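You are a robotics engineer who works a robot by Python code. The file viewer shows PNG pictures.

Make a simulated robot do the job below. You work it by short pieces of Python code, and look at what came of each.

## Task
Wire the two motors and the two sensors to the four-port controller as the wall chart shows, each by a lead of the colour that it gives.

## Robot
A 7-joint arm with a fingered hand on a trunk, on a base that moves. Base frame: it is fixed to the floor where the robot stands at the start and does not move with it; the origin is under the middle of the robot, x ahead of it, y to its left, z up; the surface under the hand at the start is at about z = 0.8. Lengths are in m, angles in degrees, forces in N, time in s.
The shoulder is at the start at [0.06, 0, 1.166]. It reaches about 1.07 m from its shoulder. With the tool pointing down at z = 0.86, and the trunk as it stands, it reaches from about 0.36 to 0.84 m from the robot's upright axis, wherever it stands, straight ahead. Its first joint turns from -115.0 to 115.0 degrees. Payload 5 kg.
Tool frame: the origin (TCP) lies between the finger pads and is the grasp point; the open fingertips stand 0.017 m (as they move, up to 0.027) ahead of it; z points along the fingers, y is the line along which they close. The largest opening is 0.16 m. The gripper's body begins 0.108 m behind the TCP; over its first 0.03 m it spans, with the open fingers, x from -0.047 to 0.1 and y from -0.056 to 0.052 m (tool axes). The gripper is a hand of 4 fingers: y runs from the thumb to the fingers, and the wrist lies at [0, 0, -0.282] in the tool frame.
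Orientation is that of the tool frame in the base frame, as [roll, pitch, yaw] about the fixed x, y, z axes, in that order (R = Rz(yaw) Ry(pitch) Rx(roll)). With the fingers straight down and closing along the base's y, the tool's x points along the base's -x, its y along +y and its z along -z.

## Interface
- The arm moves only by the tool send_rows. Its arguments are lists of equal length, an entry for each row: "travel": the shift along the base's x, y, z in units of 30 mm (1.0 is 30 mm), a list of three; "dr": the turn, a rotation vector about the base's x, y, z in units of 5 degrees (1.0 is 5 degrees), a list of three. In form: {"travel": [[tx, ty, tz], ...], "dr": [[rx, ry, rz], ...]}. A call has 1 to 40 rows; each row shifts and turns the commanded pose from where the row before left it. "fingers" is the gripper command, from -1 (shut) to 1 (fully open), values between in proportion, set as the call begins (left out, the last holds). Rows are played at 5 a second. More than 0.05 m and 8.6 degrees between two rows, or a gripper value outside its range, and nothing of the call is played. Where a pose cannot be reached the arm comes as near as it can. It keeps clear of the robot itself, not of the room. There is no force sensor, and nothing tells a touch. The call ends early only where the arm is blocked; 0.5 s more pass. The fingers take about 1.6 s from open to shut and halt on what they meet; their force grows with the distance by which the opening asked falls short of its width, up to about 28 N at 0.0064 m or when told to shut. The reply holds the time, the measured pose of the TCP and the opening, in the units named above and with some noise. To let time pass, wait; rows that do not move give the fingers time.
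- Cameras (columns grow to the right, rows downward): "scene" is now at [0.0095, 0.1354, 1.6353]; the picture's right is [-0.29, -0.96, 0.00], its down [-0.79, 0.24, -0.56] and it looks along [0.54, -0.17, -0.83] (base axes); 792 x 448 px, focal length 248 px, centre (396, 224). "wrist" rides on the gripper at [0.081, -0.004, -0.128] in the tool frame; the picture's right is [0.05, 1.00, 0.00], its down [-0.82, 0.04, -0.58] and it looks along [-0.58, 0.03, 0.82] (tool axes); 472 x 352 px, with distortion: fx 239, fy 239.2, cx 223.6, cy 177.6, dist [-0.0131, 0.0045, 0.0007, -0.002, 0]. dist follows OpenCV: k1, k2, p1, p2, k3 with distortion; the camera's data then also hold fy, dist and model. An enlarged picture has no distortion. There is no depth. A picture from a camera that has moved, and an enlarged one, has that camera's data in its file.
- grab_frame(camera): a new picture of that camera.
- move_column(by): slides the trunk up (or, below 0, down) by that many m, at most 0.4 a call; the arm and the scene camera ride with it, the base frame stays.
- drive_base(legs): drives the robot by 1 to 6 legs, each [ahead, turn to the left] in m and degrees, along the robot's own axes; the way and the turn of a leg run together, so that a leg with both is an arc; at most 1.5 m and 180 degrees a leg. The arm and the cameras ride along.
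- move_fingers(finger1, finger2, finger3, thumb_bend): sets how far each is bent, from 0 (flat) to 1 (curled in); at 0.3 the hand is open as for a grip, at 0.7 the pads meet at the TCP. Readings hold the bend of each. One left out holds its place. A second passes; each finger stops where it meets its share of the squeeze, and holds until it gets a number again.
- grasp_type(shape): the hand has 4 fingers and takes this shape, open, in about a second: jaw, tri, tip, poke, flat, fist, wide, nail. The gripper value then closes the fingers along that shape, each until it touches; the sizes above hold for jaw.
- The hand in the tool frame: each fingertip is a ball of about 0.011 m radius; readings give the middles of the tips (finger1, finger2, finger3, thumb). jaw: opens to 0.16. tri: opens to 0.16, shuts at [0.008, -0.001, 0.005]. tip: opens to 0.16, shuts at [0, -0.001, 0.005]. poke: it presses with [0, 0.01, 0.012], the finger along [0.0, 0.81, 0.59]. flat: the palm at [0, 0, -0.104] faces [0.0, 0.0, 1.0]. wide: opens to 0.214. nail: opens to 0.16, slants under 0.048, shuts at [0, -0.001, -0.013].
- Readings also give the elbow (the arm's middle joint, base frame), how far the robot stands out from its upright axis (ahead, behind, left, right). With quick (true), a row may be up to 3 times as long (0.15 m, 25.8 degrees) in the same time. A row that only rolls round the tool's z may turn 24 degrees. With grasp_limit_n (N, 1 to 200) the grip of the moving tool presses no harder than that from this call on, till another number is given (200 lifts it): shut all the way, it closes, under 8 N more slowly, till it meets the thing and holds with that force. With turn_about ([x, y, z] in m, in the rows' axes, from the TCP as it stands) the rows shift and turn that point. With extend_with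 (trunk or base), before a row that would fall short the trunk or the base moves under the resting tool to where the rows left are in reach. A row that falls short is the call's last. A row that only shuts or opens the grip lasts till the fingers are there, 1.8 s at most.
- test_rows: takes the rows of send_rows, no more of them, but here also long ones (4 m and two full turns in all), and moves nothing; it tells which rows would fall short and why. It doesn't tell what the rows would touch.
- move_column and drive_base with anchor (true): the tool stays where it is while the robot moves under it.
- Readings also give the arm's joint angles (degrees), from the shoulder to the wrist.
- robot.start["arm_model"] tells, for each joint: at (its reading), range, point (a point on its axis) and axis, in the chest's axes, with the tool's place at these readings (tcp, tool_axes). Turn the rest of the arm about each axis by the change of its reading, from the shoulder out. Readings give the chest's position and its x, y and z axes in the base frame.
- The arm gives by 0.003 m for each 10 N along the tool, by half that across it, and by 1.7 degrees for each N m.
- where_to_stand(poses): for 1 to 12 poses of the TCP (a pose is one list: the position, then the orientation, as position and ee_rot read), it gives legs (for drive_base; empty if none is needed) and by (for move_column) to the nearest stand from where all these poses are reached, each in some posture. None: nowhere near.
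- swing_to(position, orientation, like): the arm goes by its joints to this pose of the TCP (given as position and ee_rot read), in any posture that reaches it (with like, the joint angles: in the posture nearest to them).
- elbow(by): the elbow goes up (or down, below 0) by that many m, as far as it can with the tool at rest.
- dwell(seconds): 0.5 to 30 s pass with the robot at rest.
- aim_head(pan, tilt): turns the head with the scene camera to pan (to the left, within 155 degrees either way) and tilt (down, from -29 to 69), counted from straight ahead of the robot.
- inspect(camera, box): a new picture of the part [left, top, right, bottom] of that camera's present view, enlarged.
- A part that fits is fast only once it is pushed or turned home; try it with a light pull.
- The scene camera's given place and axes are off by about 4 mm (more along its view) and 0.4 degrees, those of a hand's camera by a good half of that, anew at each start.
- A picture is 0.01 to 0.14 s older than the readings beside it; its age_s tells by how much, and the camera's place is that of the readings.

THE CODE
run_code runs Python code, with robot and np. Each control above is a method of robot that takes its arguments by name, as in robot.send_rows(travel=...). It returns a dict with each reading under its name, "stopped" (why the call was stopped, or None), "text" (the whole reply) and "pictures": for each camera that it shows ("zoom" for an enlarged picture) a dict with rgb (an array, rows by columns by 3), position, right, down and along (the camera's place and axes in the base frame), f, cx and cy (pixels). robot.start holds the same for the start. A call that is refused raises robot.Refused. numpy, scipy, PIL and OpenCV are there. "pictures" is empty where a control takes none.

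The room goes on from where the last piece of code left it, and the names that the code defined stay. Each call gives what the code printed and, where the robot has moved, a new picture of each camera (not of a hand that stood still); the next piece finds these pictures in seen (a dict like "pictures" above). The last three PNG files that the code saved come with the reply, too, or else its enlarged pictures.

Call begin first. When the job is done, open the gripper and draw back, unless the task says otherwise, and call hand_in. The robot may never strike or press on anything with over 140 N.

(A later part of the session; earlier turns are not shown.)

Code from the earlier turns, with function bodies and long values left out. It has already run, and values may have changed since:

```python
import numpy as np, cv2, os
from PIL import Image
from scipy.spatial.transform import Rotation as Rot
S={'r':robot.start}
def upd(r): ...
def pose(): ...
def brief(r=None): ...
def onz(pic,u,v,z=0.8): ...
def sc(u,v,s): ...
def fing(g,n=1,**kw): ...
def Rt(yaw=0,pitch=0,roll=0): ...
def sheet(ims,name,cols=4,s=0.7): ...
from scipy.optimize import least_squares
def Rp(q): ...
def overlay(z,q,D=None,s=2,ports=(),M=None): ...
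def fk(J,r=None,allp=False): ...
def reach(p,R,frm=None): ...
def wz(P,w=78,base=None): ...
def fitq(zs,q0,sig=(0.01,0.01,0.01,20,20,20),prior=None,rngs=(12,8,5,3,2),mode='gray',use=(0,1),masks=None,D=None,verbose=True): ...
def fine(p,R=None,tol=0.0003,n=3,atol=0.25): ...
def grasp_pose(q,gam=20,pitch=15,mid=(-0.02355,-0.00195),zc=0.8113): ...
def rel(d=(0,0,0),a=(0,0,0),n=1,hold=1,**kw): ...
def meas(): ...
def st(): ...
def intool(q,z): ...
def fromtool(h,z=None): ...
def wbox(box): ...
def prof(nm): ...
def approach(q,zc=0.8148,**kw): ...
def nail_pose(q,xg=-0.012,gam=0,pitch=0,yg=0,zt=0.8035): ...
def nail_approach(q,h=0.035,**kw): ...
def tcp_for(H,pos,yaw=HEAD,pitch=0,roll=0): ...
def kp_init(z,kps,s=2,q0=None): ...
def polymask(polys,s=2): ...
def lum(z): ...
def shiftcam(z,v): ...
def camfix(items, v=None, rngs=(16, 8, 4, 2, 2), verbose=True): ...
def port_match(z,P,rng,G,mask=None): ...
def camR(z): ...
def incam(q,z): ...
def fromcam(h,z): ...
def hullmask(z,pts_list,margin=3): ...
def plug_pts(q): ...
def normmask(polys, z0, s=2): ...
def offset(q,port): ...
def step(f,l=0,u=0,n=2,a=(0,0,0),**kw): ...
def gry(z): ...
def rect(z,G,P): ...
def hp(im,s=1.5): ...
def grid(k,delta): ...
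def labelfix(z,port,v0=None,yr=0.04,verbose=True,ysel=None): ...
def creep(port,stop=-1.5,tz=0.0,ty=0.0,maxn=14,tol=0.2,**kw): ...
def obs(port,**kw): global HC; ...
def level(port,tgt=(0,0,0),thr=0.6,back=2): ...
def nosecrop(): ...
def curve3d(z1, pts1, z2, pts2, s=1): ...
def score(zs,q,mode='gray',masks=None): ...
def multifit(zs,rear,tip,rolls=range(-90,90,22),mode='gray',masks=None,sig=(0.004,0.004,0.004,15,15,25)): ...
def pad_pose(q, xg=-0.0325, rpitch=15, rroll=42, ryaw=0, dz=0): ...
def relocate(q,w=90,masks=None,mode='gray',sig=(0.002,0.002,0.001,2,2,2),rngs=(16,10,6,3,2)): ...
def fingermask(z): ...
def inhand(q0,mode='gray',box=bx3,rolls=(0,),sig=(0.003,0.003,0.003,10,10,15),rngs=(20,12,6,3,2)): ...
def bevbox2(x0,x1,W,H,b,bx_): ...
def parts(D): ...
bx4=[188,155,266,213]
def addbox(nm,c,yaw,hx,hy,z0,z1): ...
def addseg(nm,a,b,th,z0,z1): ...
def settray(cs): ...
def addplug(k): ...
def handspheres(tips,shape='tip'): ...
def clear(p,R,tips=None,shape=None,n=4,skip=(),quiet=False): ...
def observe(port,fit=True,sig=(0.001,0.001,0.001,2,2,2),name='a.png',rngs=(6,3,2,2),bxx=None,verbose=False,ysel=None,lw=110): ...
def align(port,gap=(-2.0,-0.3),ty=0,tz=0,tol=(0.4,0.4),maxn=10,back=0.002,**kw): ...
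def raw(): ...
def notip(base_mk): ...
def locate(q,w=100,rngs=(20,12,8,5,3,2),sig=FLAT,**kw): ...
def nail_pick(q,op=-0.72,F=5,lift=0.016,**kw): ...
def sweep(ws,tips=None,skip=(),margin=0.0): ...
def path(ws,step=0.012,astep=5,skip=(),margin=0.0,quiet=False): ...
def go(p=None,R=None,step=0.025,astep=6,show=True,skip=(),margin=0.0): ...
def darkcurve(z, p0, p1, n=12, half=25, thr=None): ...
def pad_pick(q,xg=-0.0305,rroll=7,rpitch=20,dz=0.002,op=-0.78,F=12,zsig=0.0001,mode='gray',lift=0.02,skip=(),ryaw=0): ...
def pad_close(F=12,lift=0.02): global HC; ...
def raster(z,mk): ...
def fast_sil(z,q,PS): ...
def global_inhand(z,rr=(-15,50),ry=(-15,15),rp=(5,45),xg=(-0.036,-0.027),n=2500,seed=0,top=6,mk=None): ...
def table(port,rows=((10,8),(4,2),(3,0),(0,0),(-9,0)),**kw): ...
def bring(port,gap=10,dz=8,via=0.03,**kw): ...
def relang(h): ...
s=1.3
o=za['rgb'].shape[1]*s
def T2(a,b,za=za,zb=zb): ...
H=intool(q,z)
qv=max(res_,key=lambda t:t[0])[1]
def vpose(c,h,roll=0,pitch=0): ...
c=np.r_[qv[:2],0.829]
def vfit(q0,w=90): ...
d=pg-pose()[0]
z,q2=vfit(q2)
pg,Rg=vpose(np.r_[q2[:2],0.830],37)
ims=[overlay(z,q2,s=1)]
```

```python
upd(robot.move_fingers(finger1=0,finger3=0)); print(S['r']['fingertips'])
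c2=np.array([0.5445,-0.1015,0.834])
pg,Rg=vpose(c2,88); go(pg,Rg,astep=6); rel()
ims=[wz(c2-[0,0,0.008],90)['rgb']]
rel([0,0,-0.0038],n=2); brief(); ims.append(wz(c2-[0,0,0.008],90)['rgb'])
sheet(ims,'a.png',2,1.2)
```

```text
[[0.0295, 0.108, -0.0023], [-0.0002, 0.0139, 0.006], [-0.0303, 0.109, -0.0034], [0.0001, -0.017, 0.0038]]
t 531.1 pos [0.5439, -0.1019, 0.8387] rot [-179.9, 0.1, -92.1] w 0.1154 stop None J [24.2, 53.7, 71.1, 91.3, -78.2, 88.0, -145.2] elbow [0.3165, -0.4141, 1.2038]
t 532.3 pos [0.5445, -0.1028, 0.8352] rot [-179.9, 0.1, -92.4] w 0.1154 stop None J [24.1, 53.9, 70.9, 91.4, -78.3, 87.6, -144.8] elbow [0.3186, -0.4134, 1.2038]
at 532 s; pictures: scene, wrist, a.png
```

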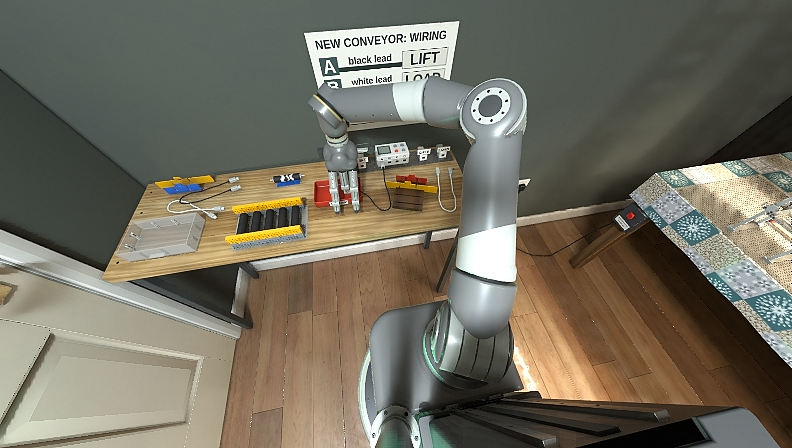

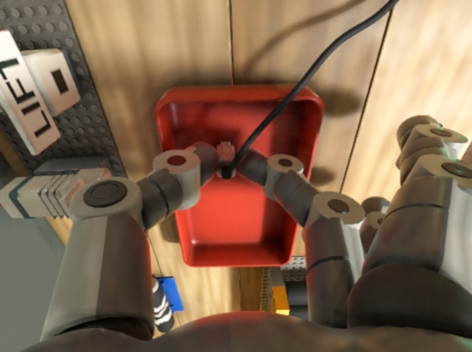

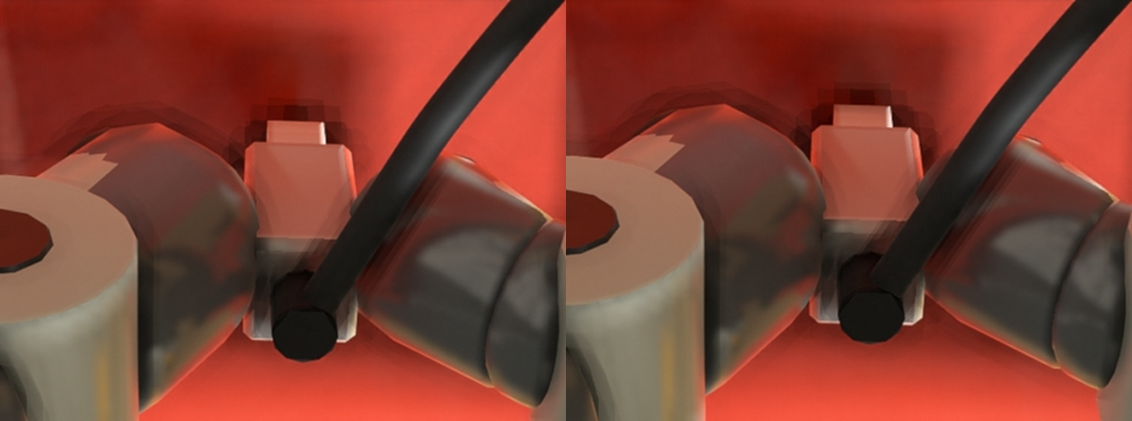

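```python
rel([0,0,-0.0008]); fing(-0.78,3); ims=[wz(c2-[0,0,0.008],90)['rgb']]
rel([0,0,0.028],n=4); ims.append(wz(c2-[0,0,0.012],90)['rgb']); brief()
sheet(ims,'a.png',2,1.2)
```

```text
g -0.78 w 0.0178 bend [0.02, 0.66, 0.02, 0.65] tips [[0.0302, 0.1233, -0.0146], [-0.0003, 0.0194, 0.0066], [-0.0293, 0.1234, -0.0129], [0.0, -0.0206, 0.004]]
t 535.8 pos [0.5452, -0.1018, 0.862] rot [-179.8, 0.1, -92.0] w 0.0178 stop None J [24.5, 52.4, 72.3, 89.8, -77.9, 90.7, -147.6] elbow [0.3077, -0.413, 1.2117]
at 536 s; pictures: scene, wrist, a.png
```

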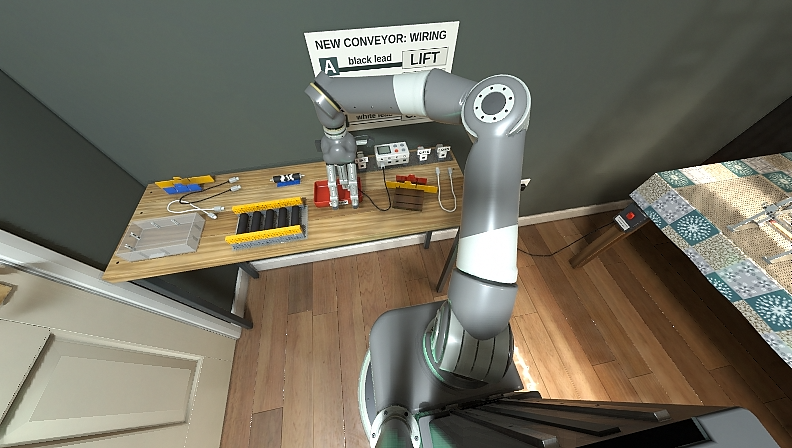

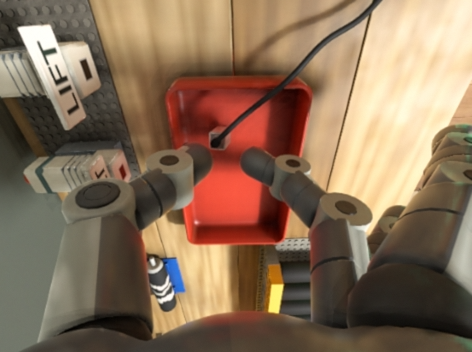

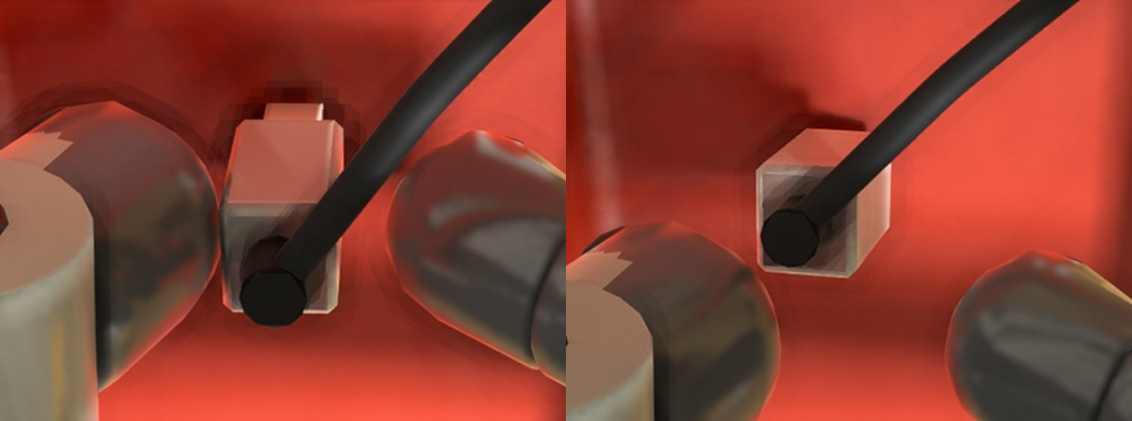

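```python
z1=wz(c2-[0,0,0.012],90)
fing(-0.5,1)
pg,Rg=vpose([0.535,-0.104,0.868],0); go(pg,Rg,astep=8); rel()
z2=wz(c2-[0,0,0.012],90)
sheet([z1['rgb'],z2['rgb']],'a.png',2,1.3)
```

```text
g -0.5 w 0.0395 bend [0.02, 0.6, 0.02, 0.6] tips [[0.0302, 0.1233, -0.0146], [0.0003, 0.0306, 0.0055], [-0.0293, 0.1234, -0.0129], [-0.0008, -0.0317, 0.0038]]
t 540.2 pos [0.5353, -0.1033, 0.8726] rot [-179.8, 0.0, 180.0] w 0.0394 stop None J [23.8, 47.2, 68.5, 91.1, -71.1, 87.8, -60.8] elbow [0.2937, -0.4018, 1.2379]
at 541 s; pictures: scene, wrist, a.png
```

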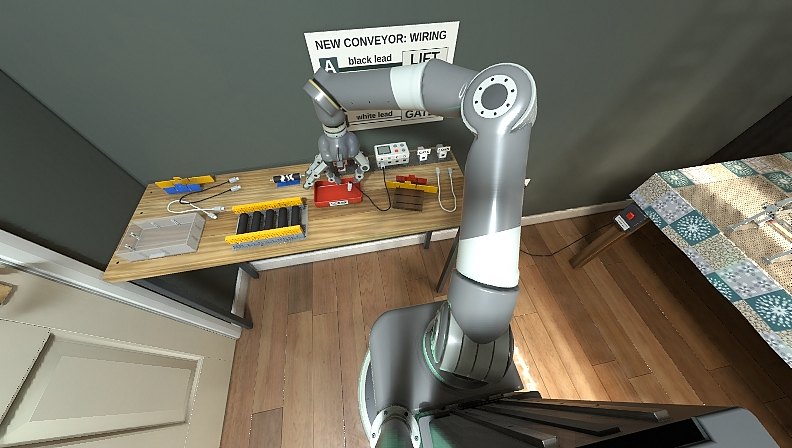

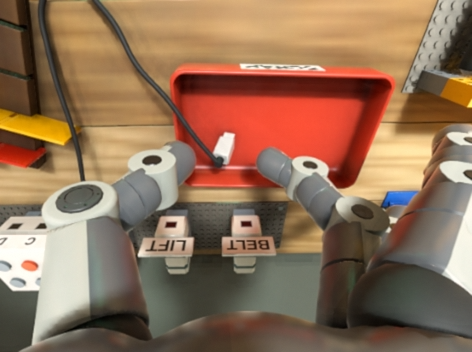

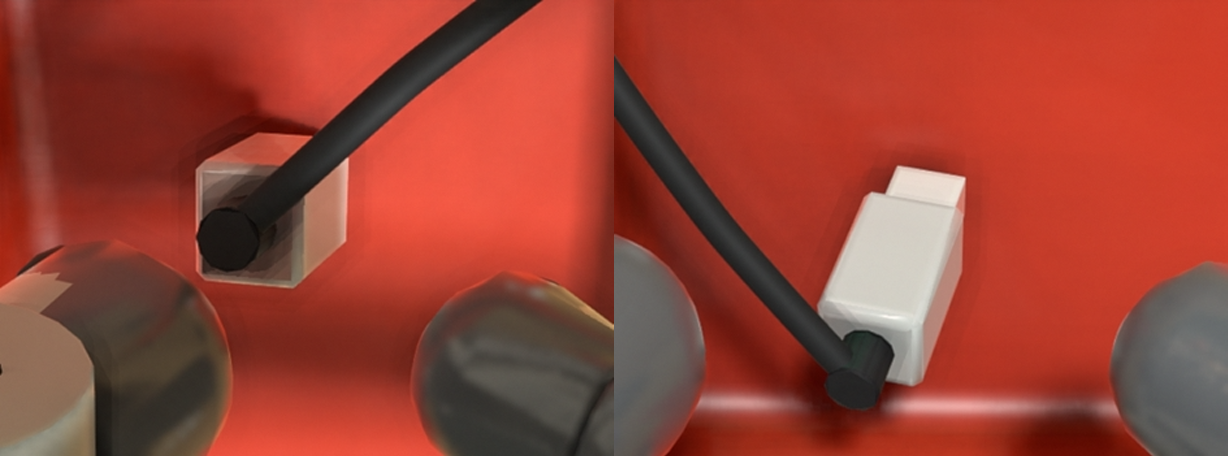

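```python
a=T2((228,238),(852,388),z1,z2); print(a)
tipP=onz(z2,*sc(930-o,178,s),0.805); print(tipP)
ax=tipP-a[0]; ax/=np.linalg.norm(ax); yv=np.array([0.03,1,0]); yv-=ax*(yv@ax); yv/=np.linalg.norm(yv); Rq=np.c_[ax,yv,np.cross(ax,yv)]
q0=np.r_[a[0]+ax*0.029,Rot.from_matrix(Rq).as_euler('ZYX',degrees=True)]; print(q0)
qv=fitq([z1,z2],q0,(0.004,0.004,0.004,25,10,25),rngs=(16,10,6,3,2),mode='col'); print(Rp(qv).T.round(2))
sheet([overlay(z1,qv,s=1),overlay(z2,qv,s=1)],'a.png',2,1.3)
```

```text
(array([ 0.5545, -0.1105,  0.8406]), [0.0005683541152566728, 0.0005683541152565271])
[ 0.544  -0.1008  0.805 ]
[  0.5465  -0.1032   0.8137 137.4744  68.0921 141.3036]
q [ 0.5481 -0.1025  0.811 ] [129.1  71.7 127.5] n 204 med 0.37 sd [0.05 0.03 0.13] [0.5 0.2 0.5]
[[-0.2   0.24 -0.95]
 [-0.    0.97  0.25]
 [ 0.98  0.05 -0.19]]
at 541 s; pictures: a.png
```

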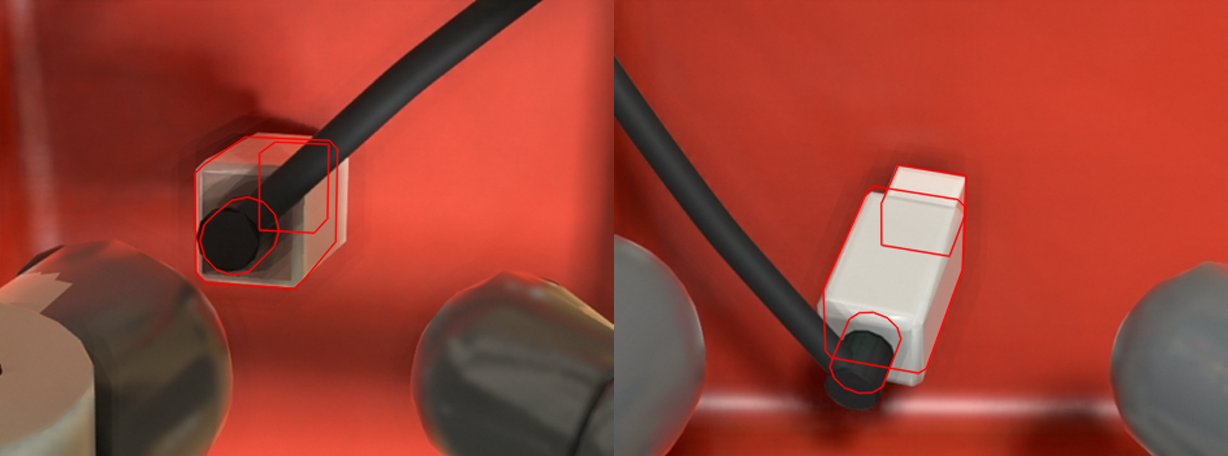

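```python
q0=qv.copy(); q0[2]=0.8128
qv=fitq(z2,q0,(0.004,0.004,0.0001,25,10,25),rngs=(16,10,6,3,2),mode='col'); print(Rp(qv).T.round(2)); c=qv[:3]-Rp(qv)[:,0]*0.017; print(c)
ims=[overlay(z2,qv,s=1)]
fing(-0.75,1)
pg,Rg=vpose(c+[0,0.002,0.020],0,2); go(pg,Rg); rel()
def lfit(q0):
    z=wz(q0[:3]+[0,0,0.012],90); best=None; mk=fingermask(z)
    for dx,dy in ((0,0),(2,0),(-2,0),(0,2),(0,-2)):
        qq=np.array(q0); qq[:2]+=np.array([dx,dy])/1000
        try:
            qq=fitq(z,qq,(0.003,0.003,0.0001,5,3,5),rngs=(12,6,3,2),mode='col',masks=[mk],verbose=False); s_=score([z],qq,'col',[mk])
            if best is None or s_>best[0]: best=(s_,qq)
        except Exception as e: pass
    qq=best[1]; print(round(best[0],2),qq,'c',qq[:3]-Rp(qq)[:,0]*0.017,'pinch',pose()[0]+pose()[1]@[0,-0.0003,0.0051]); return z,qq
z,qv=lfit(qv); ims.append(overlay(z,qv,s=1)); c=qv[:3]-Rp(qv)[:,0]*0.017
pg,Rg=vpose(c+[0,0.003,0.009],0,2); rel(pg-pose()[0],n=3)
z,qv=lfit(qv); ims.append(overlay(z,qv,s=1)); sheet(ims,'a.png',3,0.9); clear(*pose())
```

```text
q [ 0.5477 -0.1027  0.8128] [138.1  67.1 135.9] n 125 med 0.04 sd [0.06 0.03 0.1 ] [0.5 0.3 0.5]
[[-0.29  0.26 -0.92]
 [ 0.    0.96  0.27]
 [ 0.96  0.08 -0.28]]
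[ 0.5526 -0.1071  0.8285]
g -0.75 w 0.0192 bend [0.01, 0.65, 0.02, 0.65] tips [[0.0299, 0.1243, -0.0151], [-0.0001, 0.0211, 0.0071], [-0.0296, 0.1235, -0.014], [0.0002, -0.0233, 0.004]]
t 542.9 pos [0.5515, -0.1063, 0.8543] rot [177.7, -0.3, 179.7] w 0.0188 stop None J [24.4, 50.1, 67.8, 89.7, -70.7, 85.1, -61.1] elbow [0.3022, -0.4111, 1.2236]
0.87 [  0.5464  -0.1018   0.8128 137.2578  66.9909 135.3761] c [ 0.5512 -0.1063  0.8285] pinch [ 0.5515 -0.1062  0.8494]
0.26 [  0.5466  -0.0998   0.8129 150.5365  60.959  139.5017] c [ 0.5538 -0.1039  0.8277] pinch [ 0.5524 -0.1036  0.8356]
[(1.4, 'tray3', 'thumb0'), (17.5, 'tray2', 'thumb0'), (18.2, 'table', 'thumbnail'), (19.1, 'tray1', 'f3_0')]
at 544 s; pictures: scene, wrist, a.png
```

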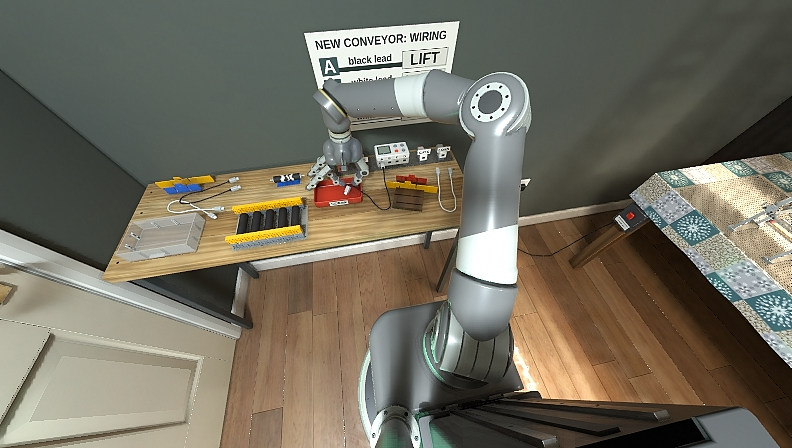

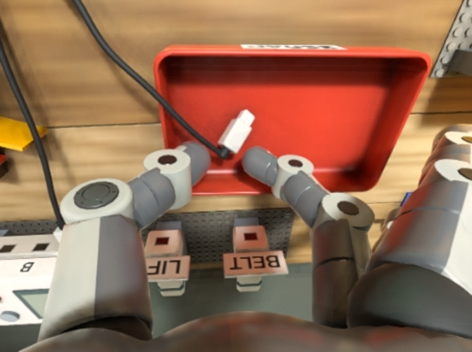

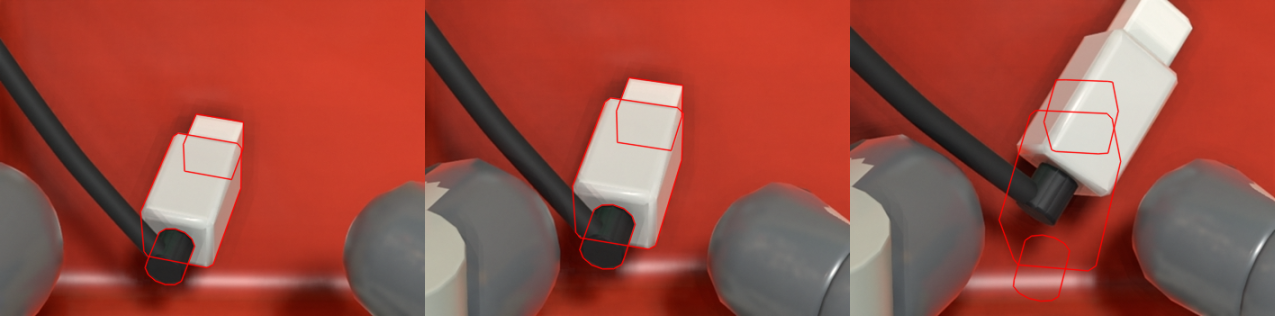

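```python
rel([0,0,0.025],n=3); fing(-0.3,1)
Pq=np.array([0.54,-0.098,0.815])
z1=wz(Pq,90)
rel([0.0,0.035,0.0],n=3); z2=wz(Pq,90)
sheet([z1['rgb'],z2['rgb']],'a.png',2,1.3)
```

```text
g -0.3 w 0.0536 bend [0.01, 0.56, 0.02, 0.56] tips [[0.0299, 0.1243, -0.0151], [-0.0004, 0.0382, 0.0072], [-0.03, 0.1246, -0.0151], [-0.0006, -0.0414, 0.0047]]
at 548 s; pictures: scene, wrist, a.png
```

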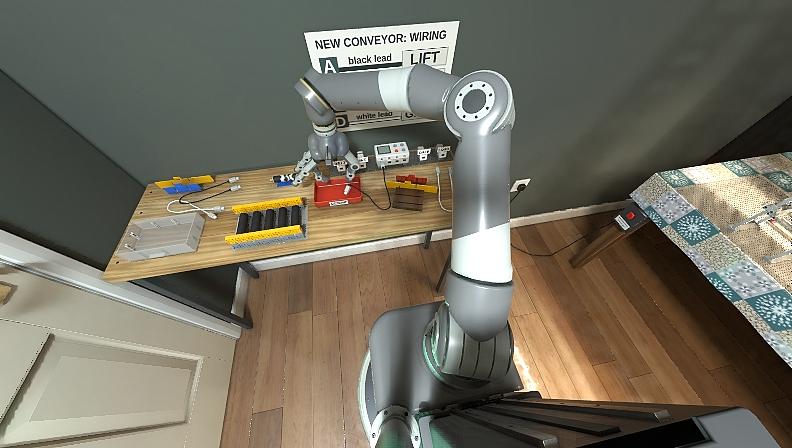

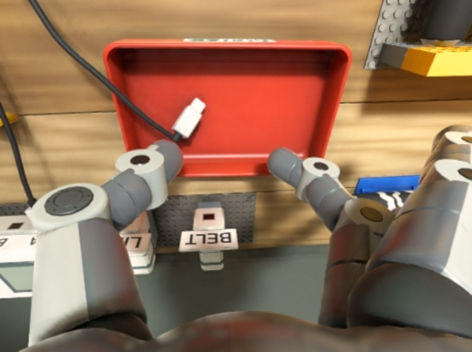

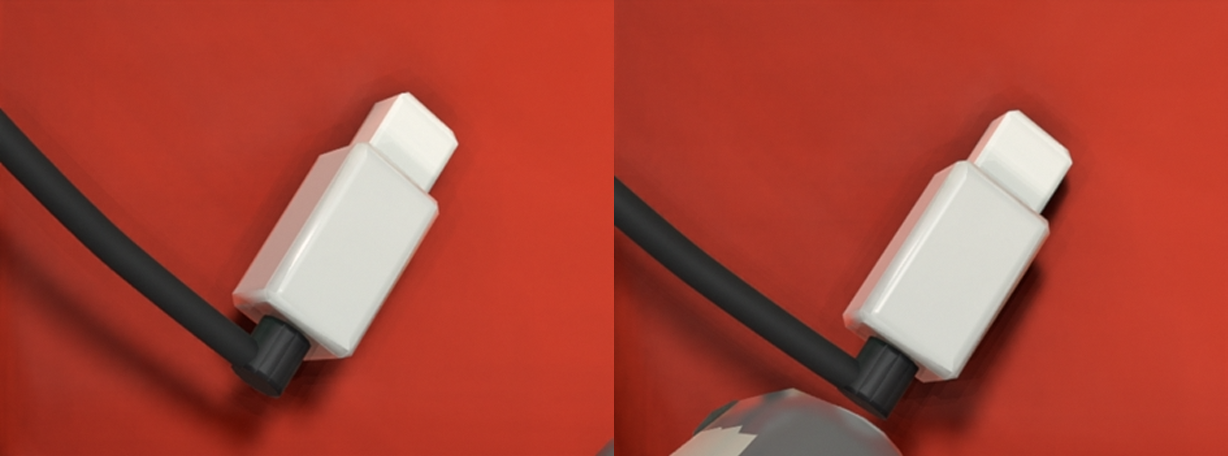

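```python
a=T2((282,335),(892,358),z1,z2); b=T2((425,120),(1042,138),z1,z2); print(a,b)
q=multifit([z1,z2],a[0],b[0]-[0,0,0.003],rolls=range(-60,70,20),mode='col')
sheet([overlay(z1,q,s=1),overlay(z2,q,s=1)],'a.png',2,1.3); print(Rp(q).T.round(2))
```

```text
(array([ 0.5481, -0.1025,  0.8258]), [0.0010262377259160748, 0.0010262377259161789]) (array([ 0.5278, -0.0859,  0.8098]), [0.0009243482606037296, 0.0009243482606038101])
0.72 [ 0.5357 -0.0914  0.8098] [142.   32.6   2.2]
0.72 [ 0.5357 -0.0914  0.8098] [142.   32.5   2.3]
0.54 [ 0.5326 -0.0909  0.814 ] [142.   33.3 -35.3]
[[-0.66  0.52 -0.54]
 [-0.63 -0.77  0.03]
 [-0.4   0.36  0.84]]
at 548 s; pictures: a.png
```

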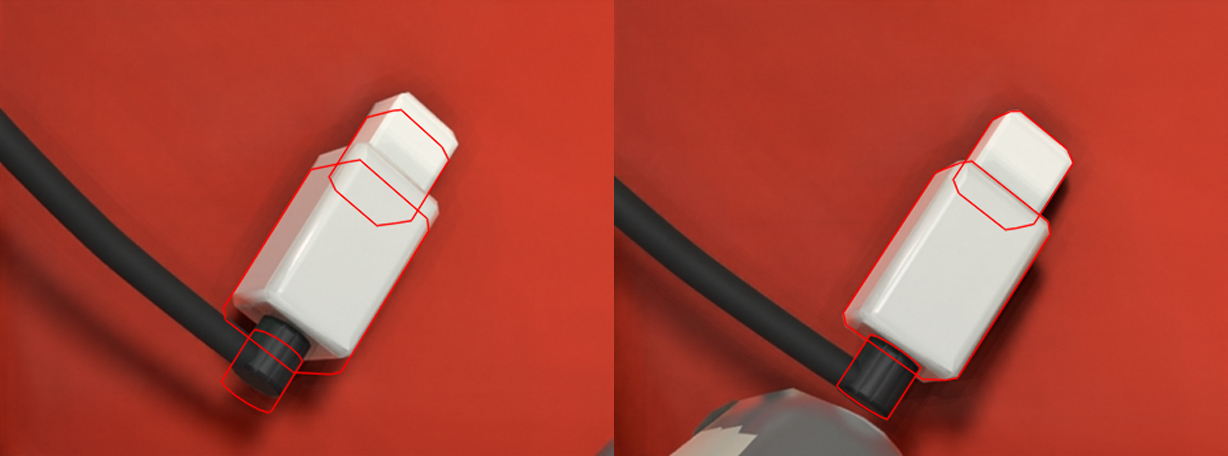

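```python
q0=q.copy(); q0[2]=0.803+0.0091*np.sin(np.radians(32))+0.0034*np.cos(np.radians(32))+0.0002
q=fitq(z2,q0,(0.004,0.004,0.0001,5,8,5),rngs=(20,12,6,3,2),mode='col'); tail=q[:3]-Rp(q)[:,0]*0.0221; print(tail)
zw=wbox([0,0,472,352]); L1=onz(zw,*sc(110,83,1),0.8325); L2=onz(zw,*sc(145,117,1),0.829); print(L1,L2,np.degrees(np.arctan2(*(L1-tail)[[1,0]])))
print([j['range'] for j in robot.start['arm_model']['joints']] if 'joints' in robot.start['arm_model'] else robot.start['arm_model'])
lead=np.array([tail*(1-t)+L1*t for t in np.linspace(0.1,1,30)])
def leadclear(p,R,tips):
    hs=handspheres(tips,'tip'); P=np.array([h[1] for h in hs])@R.T+p; r=np.array([h[2] for h in hs]); D=np.linalg.norm(P[:,None]-lead[None],axis=2)-r[:,None]-0.002; i=np.unravel_index(D.argmin(),D.shape); return round(D.min()*1000,1),hs[i[0]][0]
TO2=[[0.03,0.123,-0.013],[0,0.021,0.006],[-0.03,0.123,-0.013],[0,-0.023,0.004]]
for h in (125,132,140):
  for pi in (-15,-5):
    for xg in (-0.008,-0.011):
        pg,Rg=vpose(q[:3]+Rp(q)[:,0]*xg+[0,0,0.0005],h,0,pi); print(h,pi,xg,leadclear(pg,Rg,TO2),end=' '); clear(pg,Rg,tips=TO2,n=3)
```

```text
q [ 0.5353 -0.0913  0.8109] [141.8  33.8   1.1] n 168 med 0.01 sd [0.04 0.02 0.1 ] [0.2 0.7 0.3]
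[ 0.5497 -0.1027  0.8232]
[ 0.5101 -0.1439  0.8325] [ 0.534  -0.1255  0.829 ] -133.87478646183018
{'at': [-26.17, 21.95, 9.97, 89.96, -27.11, 80.99, -76.24], 'range': [[-112.0, 112.0], [-18.0, 155.0], [-147.0, 147.0], [2.0, 147.0], [-164.0, 164.0], [-164.0, 164.0], [-172.0, 172.0]], 'point': [[0.06, -0.0002, -0.0999], [0.0599, -0.0002, 0.0001], [0.0989, 0.0189, 0.1077], [0.2191, 0.0856, 0.3444], [0.3259, 0.1624, 0.3349], [0.5247, 0.3117, 0.2367], [0.5247, 0.3117, 0.1667]], 'axis': [[0.0, 0.0002, -1.0], [-0.4411, 0.8975, 0.0001], [0.3354, 0.1647, 0.9276], [-0.5785, 0.8131, 0.0648], [0.7438, 0.5585, -0.3672], [-0.206, 0.8413, -0.4998], [0.0002, 0.0004, -1.0]], 'slides': [False, False, False, False, False, False, False], 'tcp': [0.5248, 0.3118, -0.045], 'tool_axes': [[-1.0, -0.0001, -0.0002], [-0.0001, 1.0, 0.0004], [0.0002, 0.0004, -1.0]]}
125 -15 -0.008 (np.float64(6.4), 'f2_0') [(-1.7, 'tray0', 'f2_drum1'), (-1.0, 'tray2', 'thumbdrum1'), (0.9, 'table', 'thumbnail')]
125 -15 -0.011 (np.float64(3.4), 'f2_0') [(0.2, 'tray0', 'f2_drum1'), (0.2, 'tray2', 'thumb0'), (2.6, 'table', 'thumbnail')]
125 -5 -0.008 (np.float64(5.9), 'f2_0') [(-2.2, 'tray2', 'thumbdrum1'), (-0.5, 'tray0', 'f2_drum1'), (0.5, 'table', 'thumbnail')]
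125 -5 -0.011 (np.float64(3.0), 'f2_0') [(-1.0, 'tray2', 'thumb0'), (2.0, 'tray0', 'f2_drum1'), (2.2, 'table', 'thumbnail')]
132 -15 -0.008 (np.float64(3.5), 'f2_0') [(-0.1, 'tray2', 'thumbdrum1'), (0.8, 'tray0', 'f2_drum1'), (0.9, 'table', 'thumbnail')]
132 -15 -0.011 (np.float64(0.6), 'f2_0') [(0.7, 'tray2', 'thumbdrum1'), (2.6, 'table', 'thumbnail'), (2.7, 'tray0', 'f2_drum1')]
132 -5 -0.008 (np.float64(2.1), 'f2_0') [(-1.6, 'tray2', 'thumbdrum1'), (0.5, 'table', 'thumbnail'), (2.2, 'tray0', 'f2_drum1')]
132 -5 -0.011 (np.float64(-0.6), 'f2_0') [(-1.1, 'tray2', 'thumbdrum1'), (2.2, 'table', 'thumbnail'), (4.4, 'tray0', 'f2_drum1')]
140 -15 -0.008 (np.float64(-1.0), 'f2_0') [(0.9, 'table', 'thumbnail'), (3.3, 'tray2', 'thumbdrum1'), (3.4, 'tray3', 'f2_drum1')]
140 -15 -0.011 (np.float64(-3.8), 'f2_0') [(1.7, 'tray3', 'f2_drum1'), (1.9, 'tray2', 'thumbdrum1'), (2.6, 'table', 'thumbnail')]
140 -5 -0.008 (np.float64(-3.3), 'f2_0') [(0.5, 'table', 'thumbnail'), (1.4, 'tray3', 'f2_drum1'), (1.6, 'tray2', 'thumbdrum1')]
140 -5 -0.011 (np.float64(-5.8), 'f2_0') [(-0.3, 'tray2', 'thumbdrum1'), (0.6, 'tray3', 'f2_drum1'), (2.2, 'table', 'thumbnail')]
at 548 s; pictures: 1231_zoom.png
```

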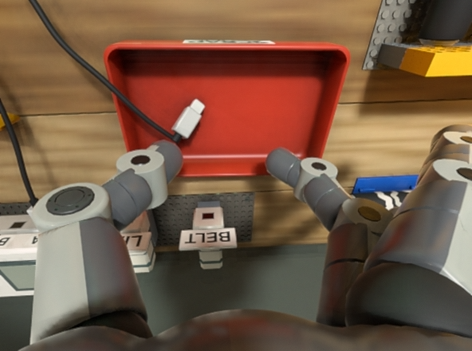

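```python
def bp(q,h=128,pi=-12,xg=-0.0115,dz=0.0025,ro=0): return vpose(q[:3]+Rp(q)[:,0]*xg+[0,0,dz],h,ro,pi)
pg,Rg=bp(q); print(pg,leadclear(pg,Rg,TO2)); clear(pg,Rg,tips=TO2)
print(reach(pg+[0,0,0.04],Rg))
```

```text
[ 0.5419 -0.0966  0.8248] (np.float64(0.8), 'f2_0')
[(1.7, 'tray2', 'thumb0'), (2.7, 'tray0', 'f2_drum1'), (4.7, 'table', 'thumbnail'), (8.0, 'tray3', 'f2_drum1')]
would fall short: row 17 (row 17: joint 7 at its end (1 is at the shoulder); short by 0.002 m and 8.0 degrees; another posture of the arm reaches the last pose; with extend_with the robot looks for a place from which the rows are in reach)
fingertips at the last pose, as now bent (base frame): [[0.459, -0.194, 0.885], [0.513, -0.121, 0.857], [0.423, -0.148, 0.873], [0.575, -0.072, 0.86]]
at 548 s; pictures: scene, wrist
```

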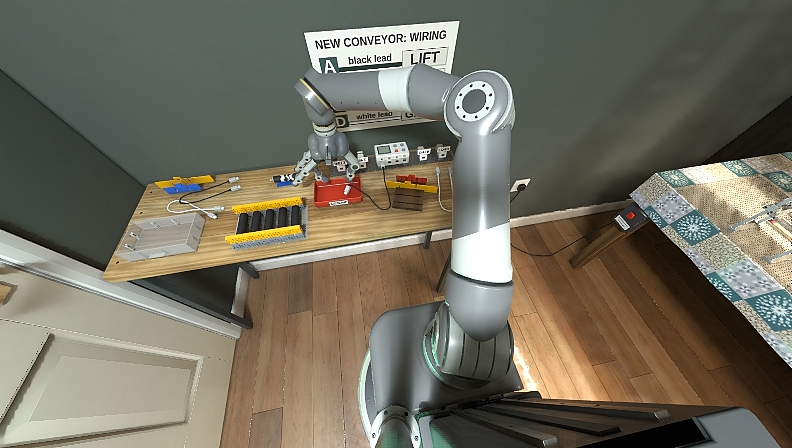

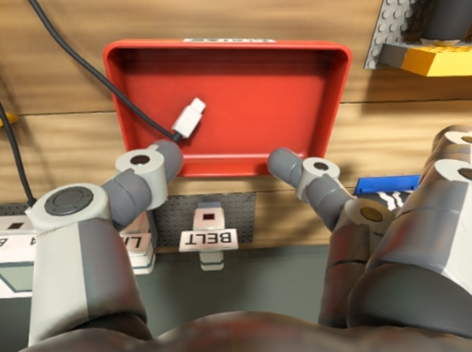

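```python
fing(-0.75,1)
go(np.array([0.54,-0.095,0.89]),Rt(100,-8),astep=8)
r=upd(robot.elbow(by=-0.09)); brief()
print(reach(pg+[0,0,0.04],Rg))
```

```text
g -0.75 w 0.0193 bend [0.05, 0.66, 0.05, 0.65] tips [[0.0301, 0.119, -0.0098], [-0.0002, 0.0187, 0.0056], [-0.0301, 0.12, -0.0109], [-0.0009, -0.0219, 0.004]]
t 552.3 pos [0.5396, -0.0939, 0.8897] rot [-179.8, -8.2, -79.6] w 0.0198 stop None J [17.0, 47.9, 67.8, 86.0, -81.1, 99.1, -161.9] elbow [0.3025, -0.3695, 1.2352]
t 553.6 pos [0.5398, -0.094, 0.8894] rot [-179.6, -7.7, -79.9] w 0.0198 stop None J [21.5, 65.8, 89.6, 86.3, -111.6, 120.7, -163.8] elbow [0.35, -0.408, 1.1442]
would fall short: row 3, 4 (row 3: joint 7 at its end (1 is at the shoulder); short by 0.004 m and 5.0 degrees; another posture of the arm reaches the last pose; with extend_with the robot looks for a place from which the rows are in reach)
fingertips at the last pose, as now bent (base frame): [[0.46, -0.195, 0.887], [0.527, -0.11, 0.859], [0.424, -0.148, 0.874], [0.561, -0.084, 0.861]]
at 554 s; pictures: scene, wrist
```

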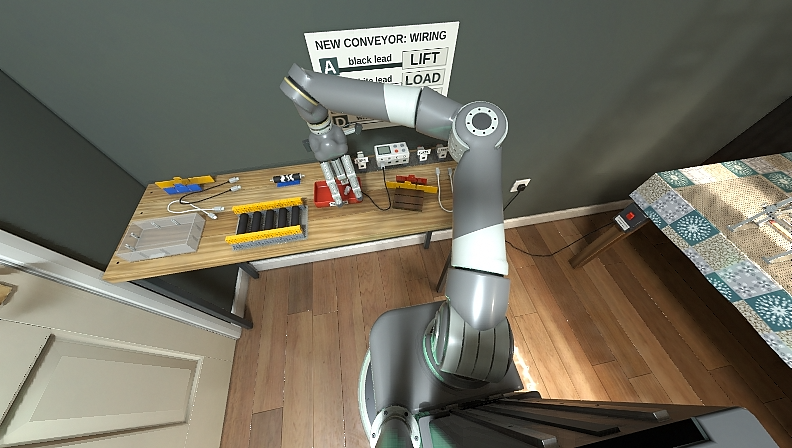

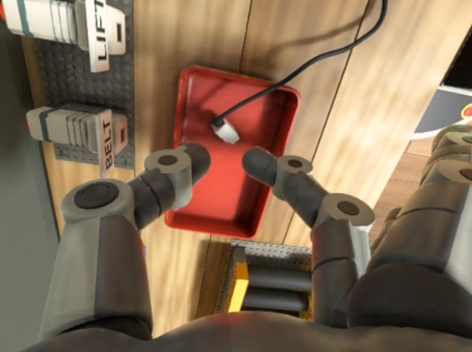

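```python
def scanJ(p,R,dzs=(0,),j3s=range(0,100,15),J0=None,dxy=(0,0)):
    for dz in dzs:
        r=dict(S['r']); r['chest position']=list(np.array(r['chest position'])+[dxy[0],dxy[1],dz]); J=np.array(S['r']['joint angles'] if J0 is None else J0,float)
        for j3 in j3s:
            def f(v):
                Jx=np.r_[v[:2],j3,v[2:]]; P,Rr=fk(Jx,r); return np.r_[(P-p)*1000,Rot.from_matrix(Rr@R.T).as_rotvec(degrees=True)*5]
            so=least_squares(f,np.r_[J[:2],J[3:]]); Jx=np.r_[so.x[:2],j3,so.x[2:]]; print(dz,j3,Jx.round(0),round(np.linalg.norm(so.fun),1),fk(Jx,r,True)[2][3].round(2))
scanJ(pg,Rg,dzs=(0,0.18))
```

```text
0 0 [ -26.   31.    0.   95.  -32.   63. -197.] 0.0 [ 0.21 -0.22  1.3 ]
0 15 [ -15.   32.   15.   95.  -42.   65. -191.] 0.0 [ 0.23 -0.25  1.3 ]
0 30 [  -4.   34.   30.   95.  -53.   69. -185.] 0.0 [ 0.25 -0.28  1.29]
0 45 [   6.   39.   45.   95.  -65.   74. -181.] 0.0 [ 0.27 -0.32  1.27]
0 60 [  14.   46.   60.   95.  -80.   83. -177.] 0.0 [ 0.3  -0.36  1.24]
0 75 [  20.   58.   75.   95.  -98.   97. -177.] 0.0 [ 0.33 -0.4   1.18]
0 90 [  23.   73.   90.   95. -123.  118. -183.] 0.0 [ 0.37 -0.42  1.1 ]
0.18 0 [ -26.   48.    0.   96.  -31.   42. -183.] 0.0 [ 0.28 -0.18  1.4 ]
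0.18 15 [ -15.   49.   15.   96.  -50.   46. -172.] 0.0 [ 0.3  -0.22  1.39]
0.18 30 [  -4.   53.   30.   96.  -67.   54. -165.] 0.0 [ 0.33 -0.27  1.37]
0.18 45 [   6.   59.   45.   96.  -84.   65. -161.] 0.0 [ 0.35 -0.32  1.34]
0.18 60 [  14.   69.   60.   96. -103.   79. -162.] 0.0 [ 0.37 -0.37  1.29]
0.18 75 [  20.   83.   75.   96. -124.   99. -169.] 0.0 [ 0.38 -0.41  1.2 ]
0.18 90 [  23.  100.   90.   96. -151.  122. -184.] 0.0 [ 0.38 -0.42  1.1 ]
at 554 s; pictures: none, as the robot has not moved
```

```python
upd(robot.elbow(by=0.11)); brief()
upd(robot.move_column(by=0.2,anchor=True)); brief()
pg,Rg=bp(q,h=130); print(reach(pg+[0,0,0.035],Rg))
go(pg+[0,0,0.035],Rg); rel()
def refit(q,w=90,sig=(0.003,0.003,0.0001,3,3,3),at=None):
    z=wz(q[:3]+Rp(q)@np.array([-0.011,0,0]),w); best=None; mk=fingermask(z)
    for dx,dy in ((0,0),(2.5,0),(-2.5,0),(0,2.5),(0,-2.5)):
        qq=np.array(q); qq[:2]+=np.array([dx,dy])/1000
        try:
            qq=fitq(z,qq,sig,rngs=(12,6,3,2),mode='col',masks=[mk],verbose=False); s_=score([z],qq,'col',[mk])
            if best is None or s_>best[0]: best=(s_,qq)
        except Exception as e: pass
    print('score',round(best[0],2),np.round(best[1],4)); return z,best[1]
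z,q=refit(q); Image.fromarray(overlay(z,q)).save('a.png')
```

```text
t 555.3 pos [0.5415, -0.0949, 0.89] rot [-179.9, -8.1, -79.8] w 0.0198 stop None J [13.9, 43.3, 60.0, 86.1, -72.6, 93.8, -162.9] elbow [0.2861, -0.3521, 1.2556]
t 558.8 pos [0.5413, -0.0945, 0.8896] rot [-179.8, -8.1, -79.8] w 0.0198 stop None J [10.6, 59.1, 52.5, 92.5, -80.8, 74.7, -145.0] elbow [0.3513, -0.3487, 1.3645]
every row is in reach
fingertips at the last pose, as now bent (base frame): [[0.462, -0.197, 0.881], [0.526, -0.11, 0.854], [0.424, -0.152, 0.868], [0.559, -0.082, 0.856]]
t 560.4 pos [0.5415, -0.095, 0.8579] rot [-180.0, -11.7, -50.1] w 0.0198 stop None J [8.9, 59.4, 49.5, 97.1, -87.2, 68.1, -163.9] elbow [0.3535, -0.3381, 1.3584]
score 0.77 [  0.535   -0.0936   0.8109 142.5909  33.5447   1.0088]
at 561 s; pictures: scene, wrist, a.png
```

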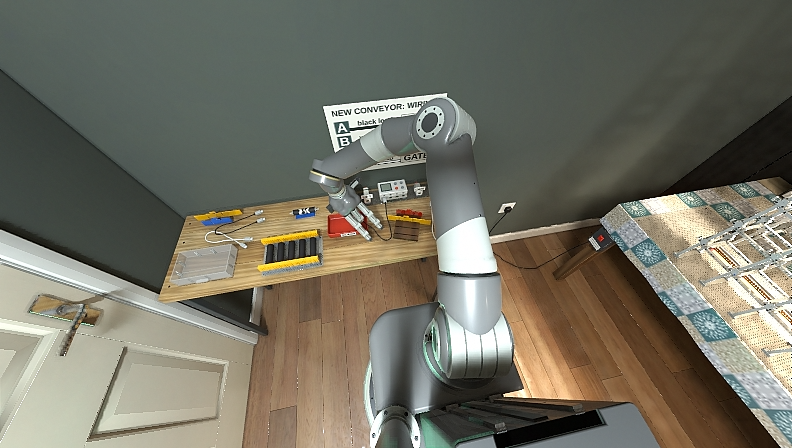

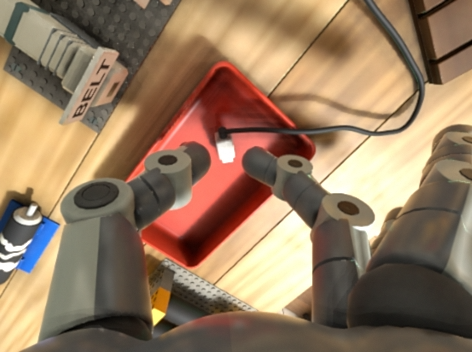

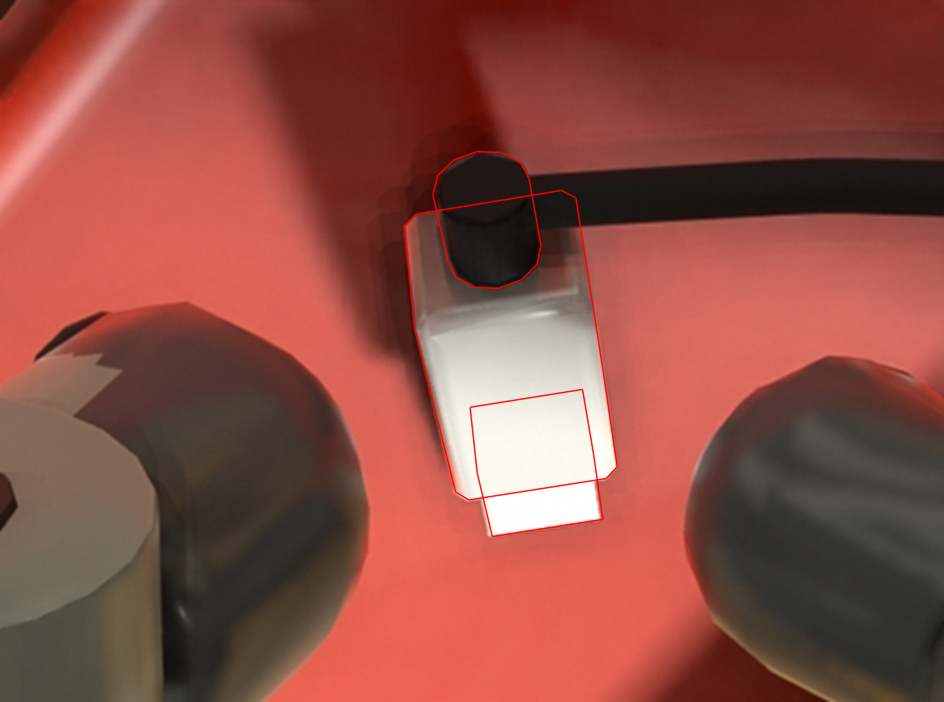

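```python
KW=dict(h=133,pi=-12,xg=-0.012,dz=0.0025)
pg,Rg=bp(q,**KW); go(pg+[0,0,0.015],Rg); rel(); z,q=refit(q); ims=[overlay(z,q,s=1)]
pg,Rg=bp(q,**KW); d=pg-pose()[0]; print(d); rel([d[0]*0.8,d[1]*0.8,d[2]+0.006],n=2); z,q=refit(q); ims.append(overlay(z,q,s=1))
pg,Rg=bp(q,**KW); d=pg-pose()[0]; print(d); rel([d[0]*0.7,d[1]*0.7,d[2]],n=2); z,q=refit(q); ims.append(overlay(z,q,s=1))
pg,Rg=bp(q,**KW); print(pg-pose()[0]); brief(); sheet(ims,'a.png',3,0.9)
```

```text
t 561.7 pos [0.5392, -0.1008, 0.8402] rot [-179.7, -12.2, -47.0] w 0.0198 stop None J [9.4, 60.9, 49.1, 98.3, -90.1, 66.2, -163.7] elbow [0.356, -0.3382, 1.3509]
score 0.82 [  0.5357  -0.0921   0.811  142.1113  33.6587   0.2077]
[ 0.0033  0.0029 -0.0147]
score 0.78 [  0.5361  -0.0933   0.811  141.8258  33.9356   0.2347]
[ 0.0001  0.0005 -0.0068]
score 0.78 [  0.5352  -0.0925   0.8109 141.6346  34.5579   0.0842]
[-0.0031 -0.0008 -0.0005]
t 563.8 pos [0.5451, -0.0972, 0.8257] rot [-179.8, -12.1, -47.0] w 0.0198 stop None J [8.4, 62.7, 47.9, 96.7, -90.6, 65.4, -163.4] elbow [0.3617, -0.3394, 1.3393]
at 564 s; pictures: scene, wrist, a.png
```

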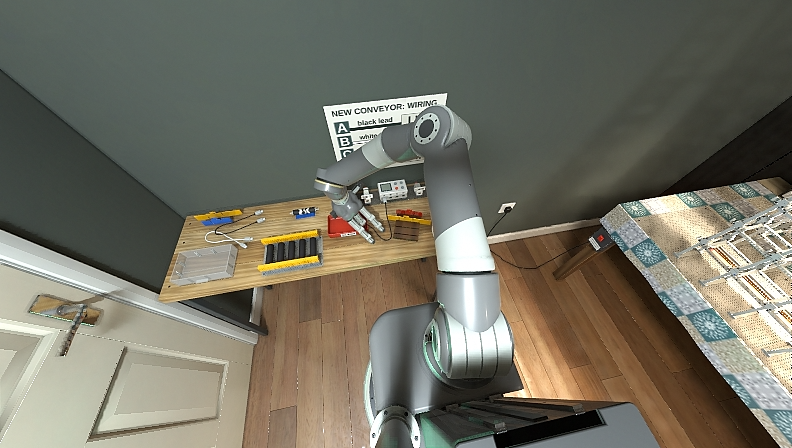

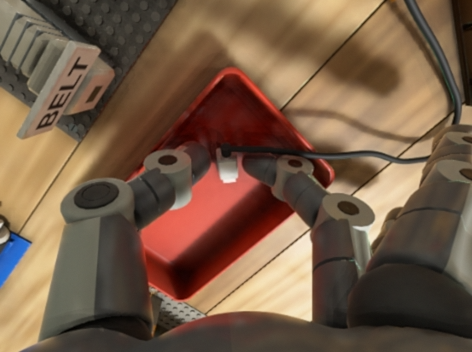

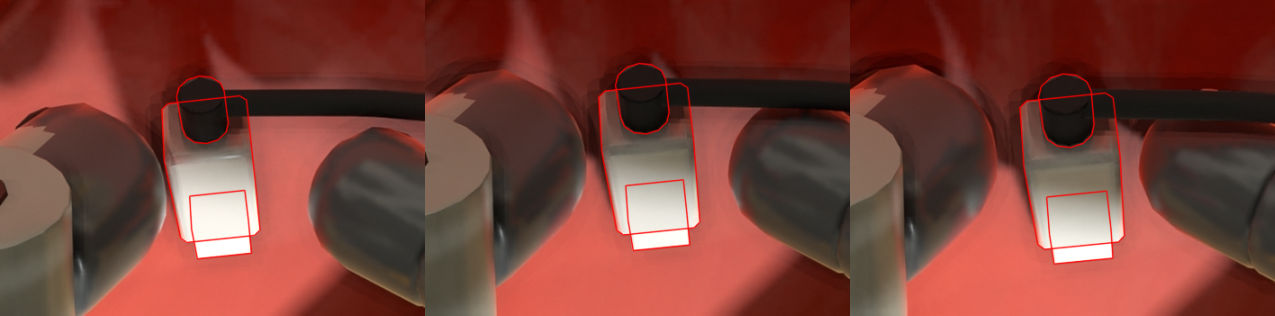

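```python
rel([-0.0008,-0.0008,0]); z,q=refit(q); pg,Rg=bp(q,**KW); print(pg-pose()[0]); HC=incam(q,z); ims=[overlay(z,q,s=1)]
fing(-1,2,grasp_limit_n=6); fing(-1,2,grasp_limit_n=15); ims.append(wbox(bx4)['rgb'])
rel([0,0,0.03],n=4); upd(robot.move_fingers(finger1=0,finger3=0))
def handfit(sig=(0.003,0.003,0.003,10,10,10),rngs=(16,10,6,3,2),box=None):
    global HC,H
    z=wbox(box or bx4); mk=fingermask(z); q=fitq(z,fromcam(HC,z),sig,masks=[mk],rngs=rngs,mode='col',verbose=False); HC=incam(q,z); H=intool(q,z)
    c=z['tcp']+z['R']@(z['tips'][1]*0.53+z['tips'][3]*0.47)
    print('score',round(score([z],q,'col',[mk]),2),'q',np.round(q,4),'rel',relang(H),'pinch in plug',np.round(Rp(q).T@(c-q[:3])*1000,1),'dep',round(np.linalg.norm(HC[0])*1000,1)); return z,q
z,q=handfit(); ims.append(overlay(z,q,s=1,M=S['M'][0])); sheet(ims,'a.png',3,0.9)
```

```text
score 0.72 [  0.5348  -0.0922   0.811  142.1013  34.0639   0.3909]
[-0.0021  0.0017 -0.0017]
g -1 w 0.0091 bend [0.17, 0.68, 0.17, 0.68] tips [[0.0298, 0.107, -0.0021], [-0.0001, 0.0153, 0.0056], [-0.0297, 0.1065, -0.0022], [-0.0001, -0.0176, 0.0033]]
g -1 w 0.0092 bend [0.24, 0.68, 0.25, 0.68] tips [[0.0293, 0.0976, 0.0047], [0.0005, 0.0143, 0.0063], [-0.0305, 0.0961, 0.0039], [-0.0005, -0.0159, 0.0034]]
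score 0.72 q [  0.5342  -0.0927   0.84   135.1679  33.9194  -4.0389] rel [ 5.  -2.  21.7] pinch in plug [-17.7  -2.1   1.2] dep 175.3
at 569 s; pictures: scene, wrist, a.png
```

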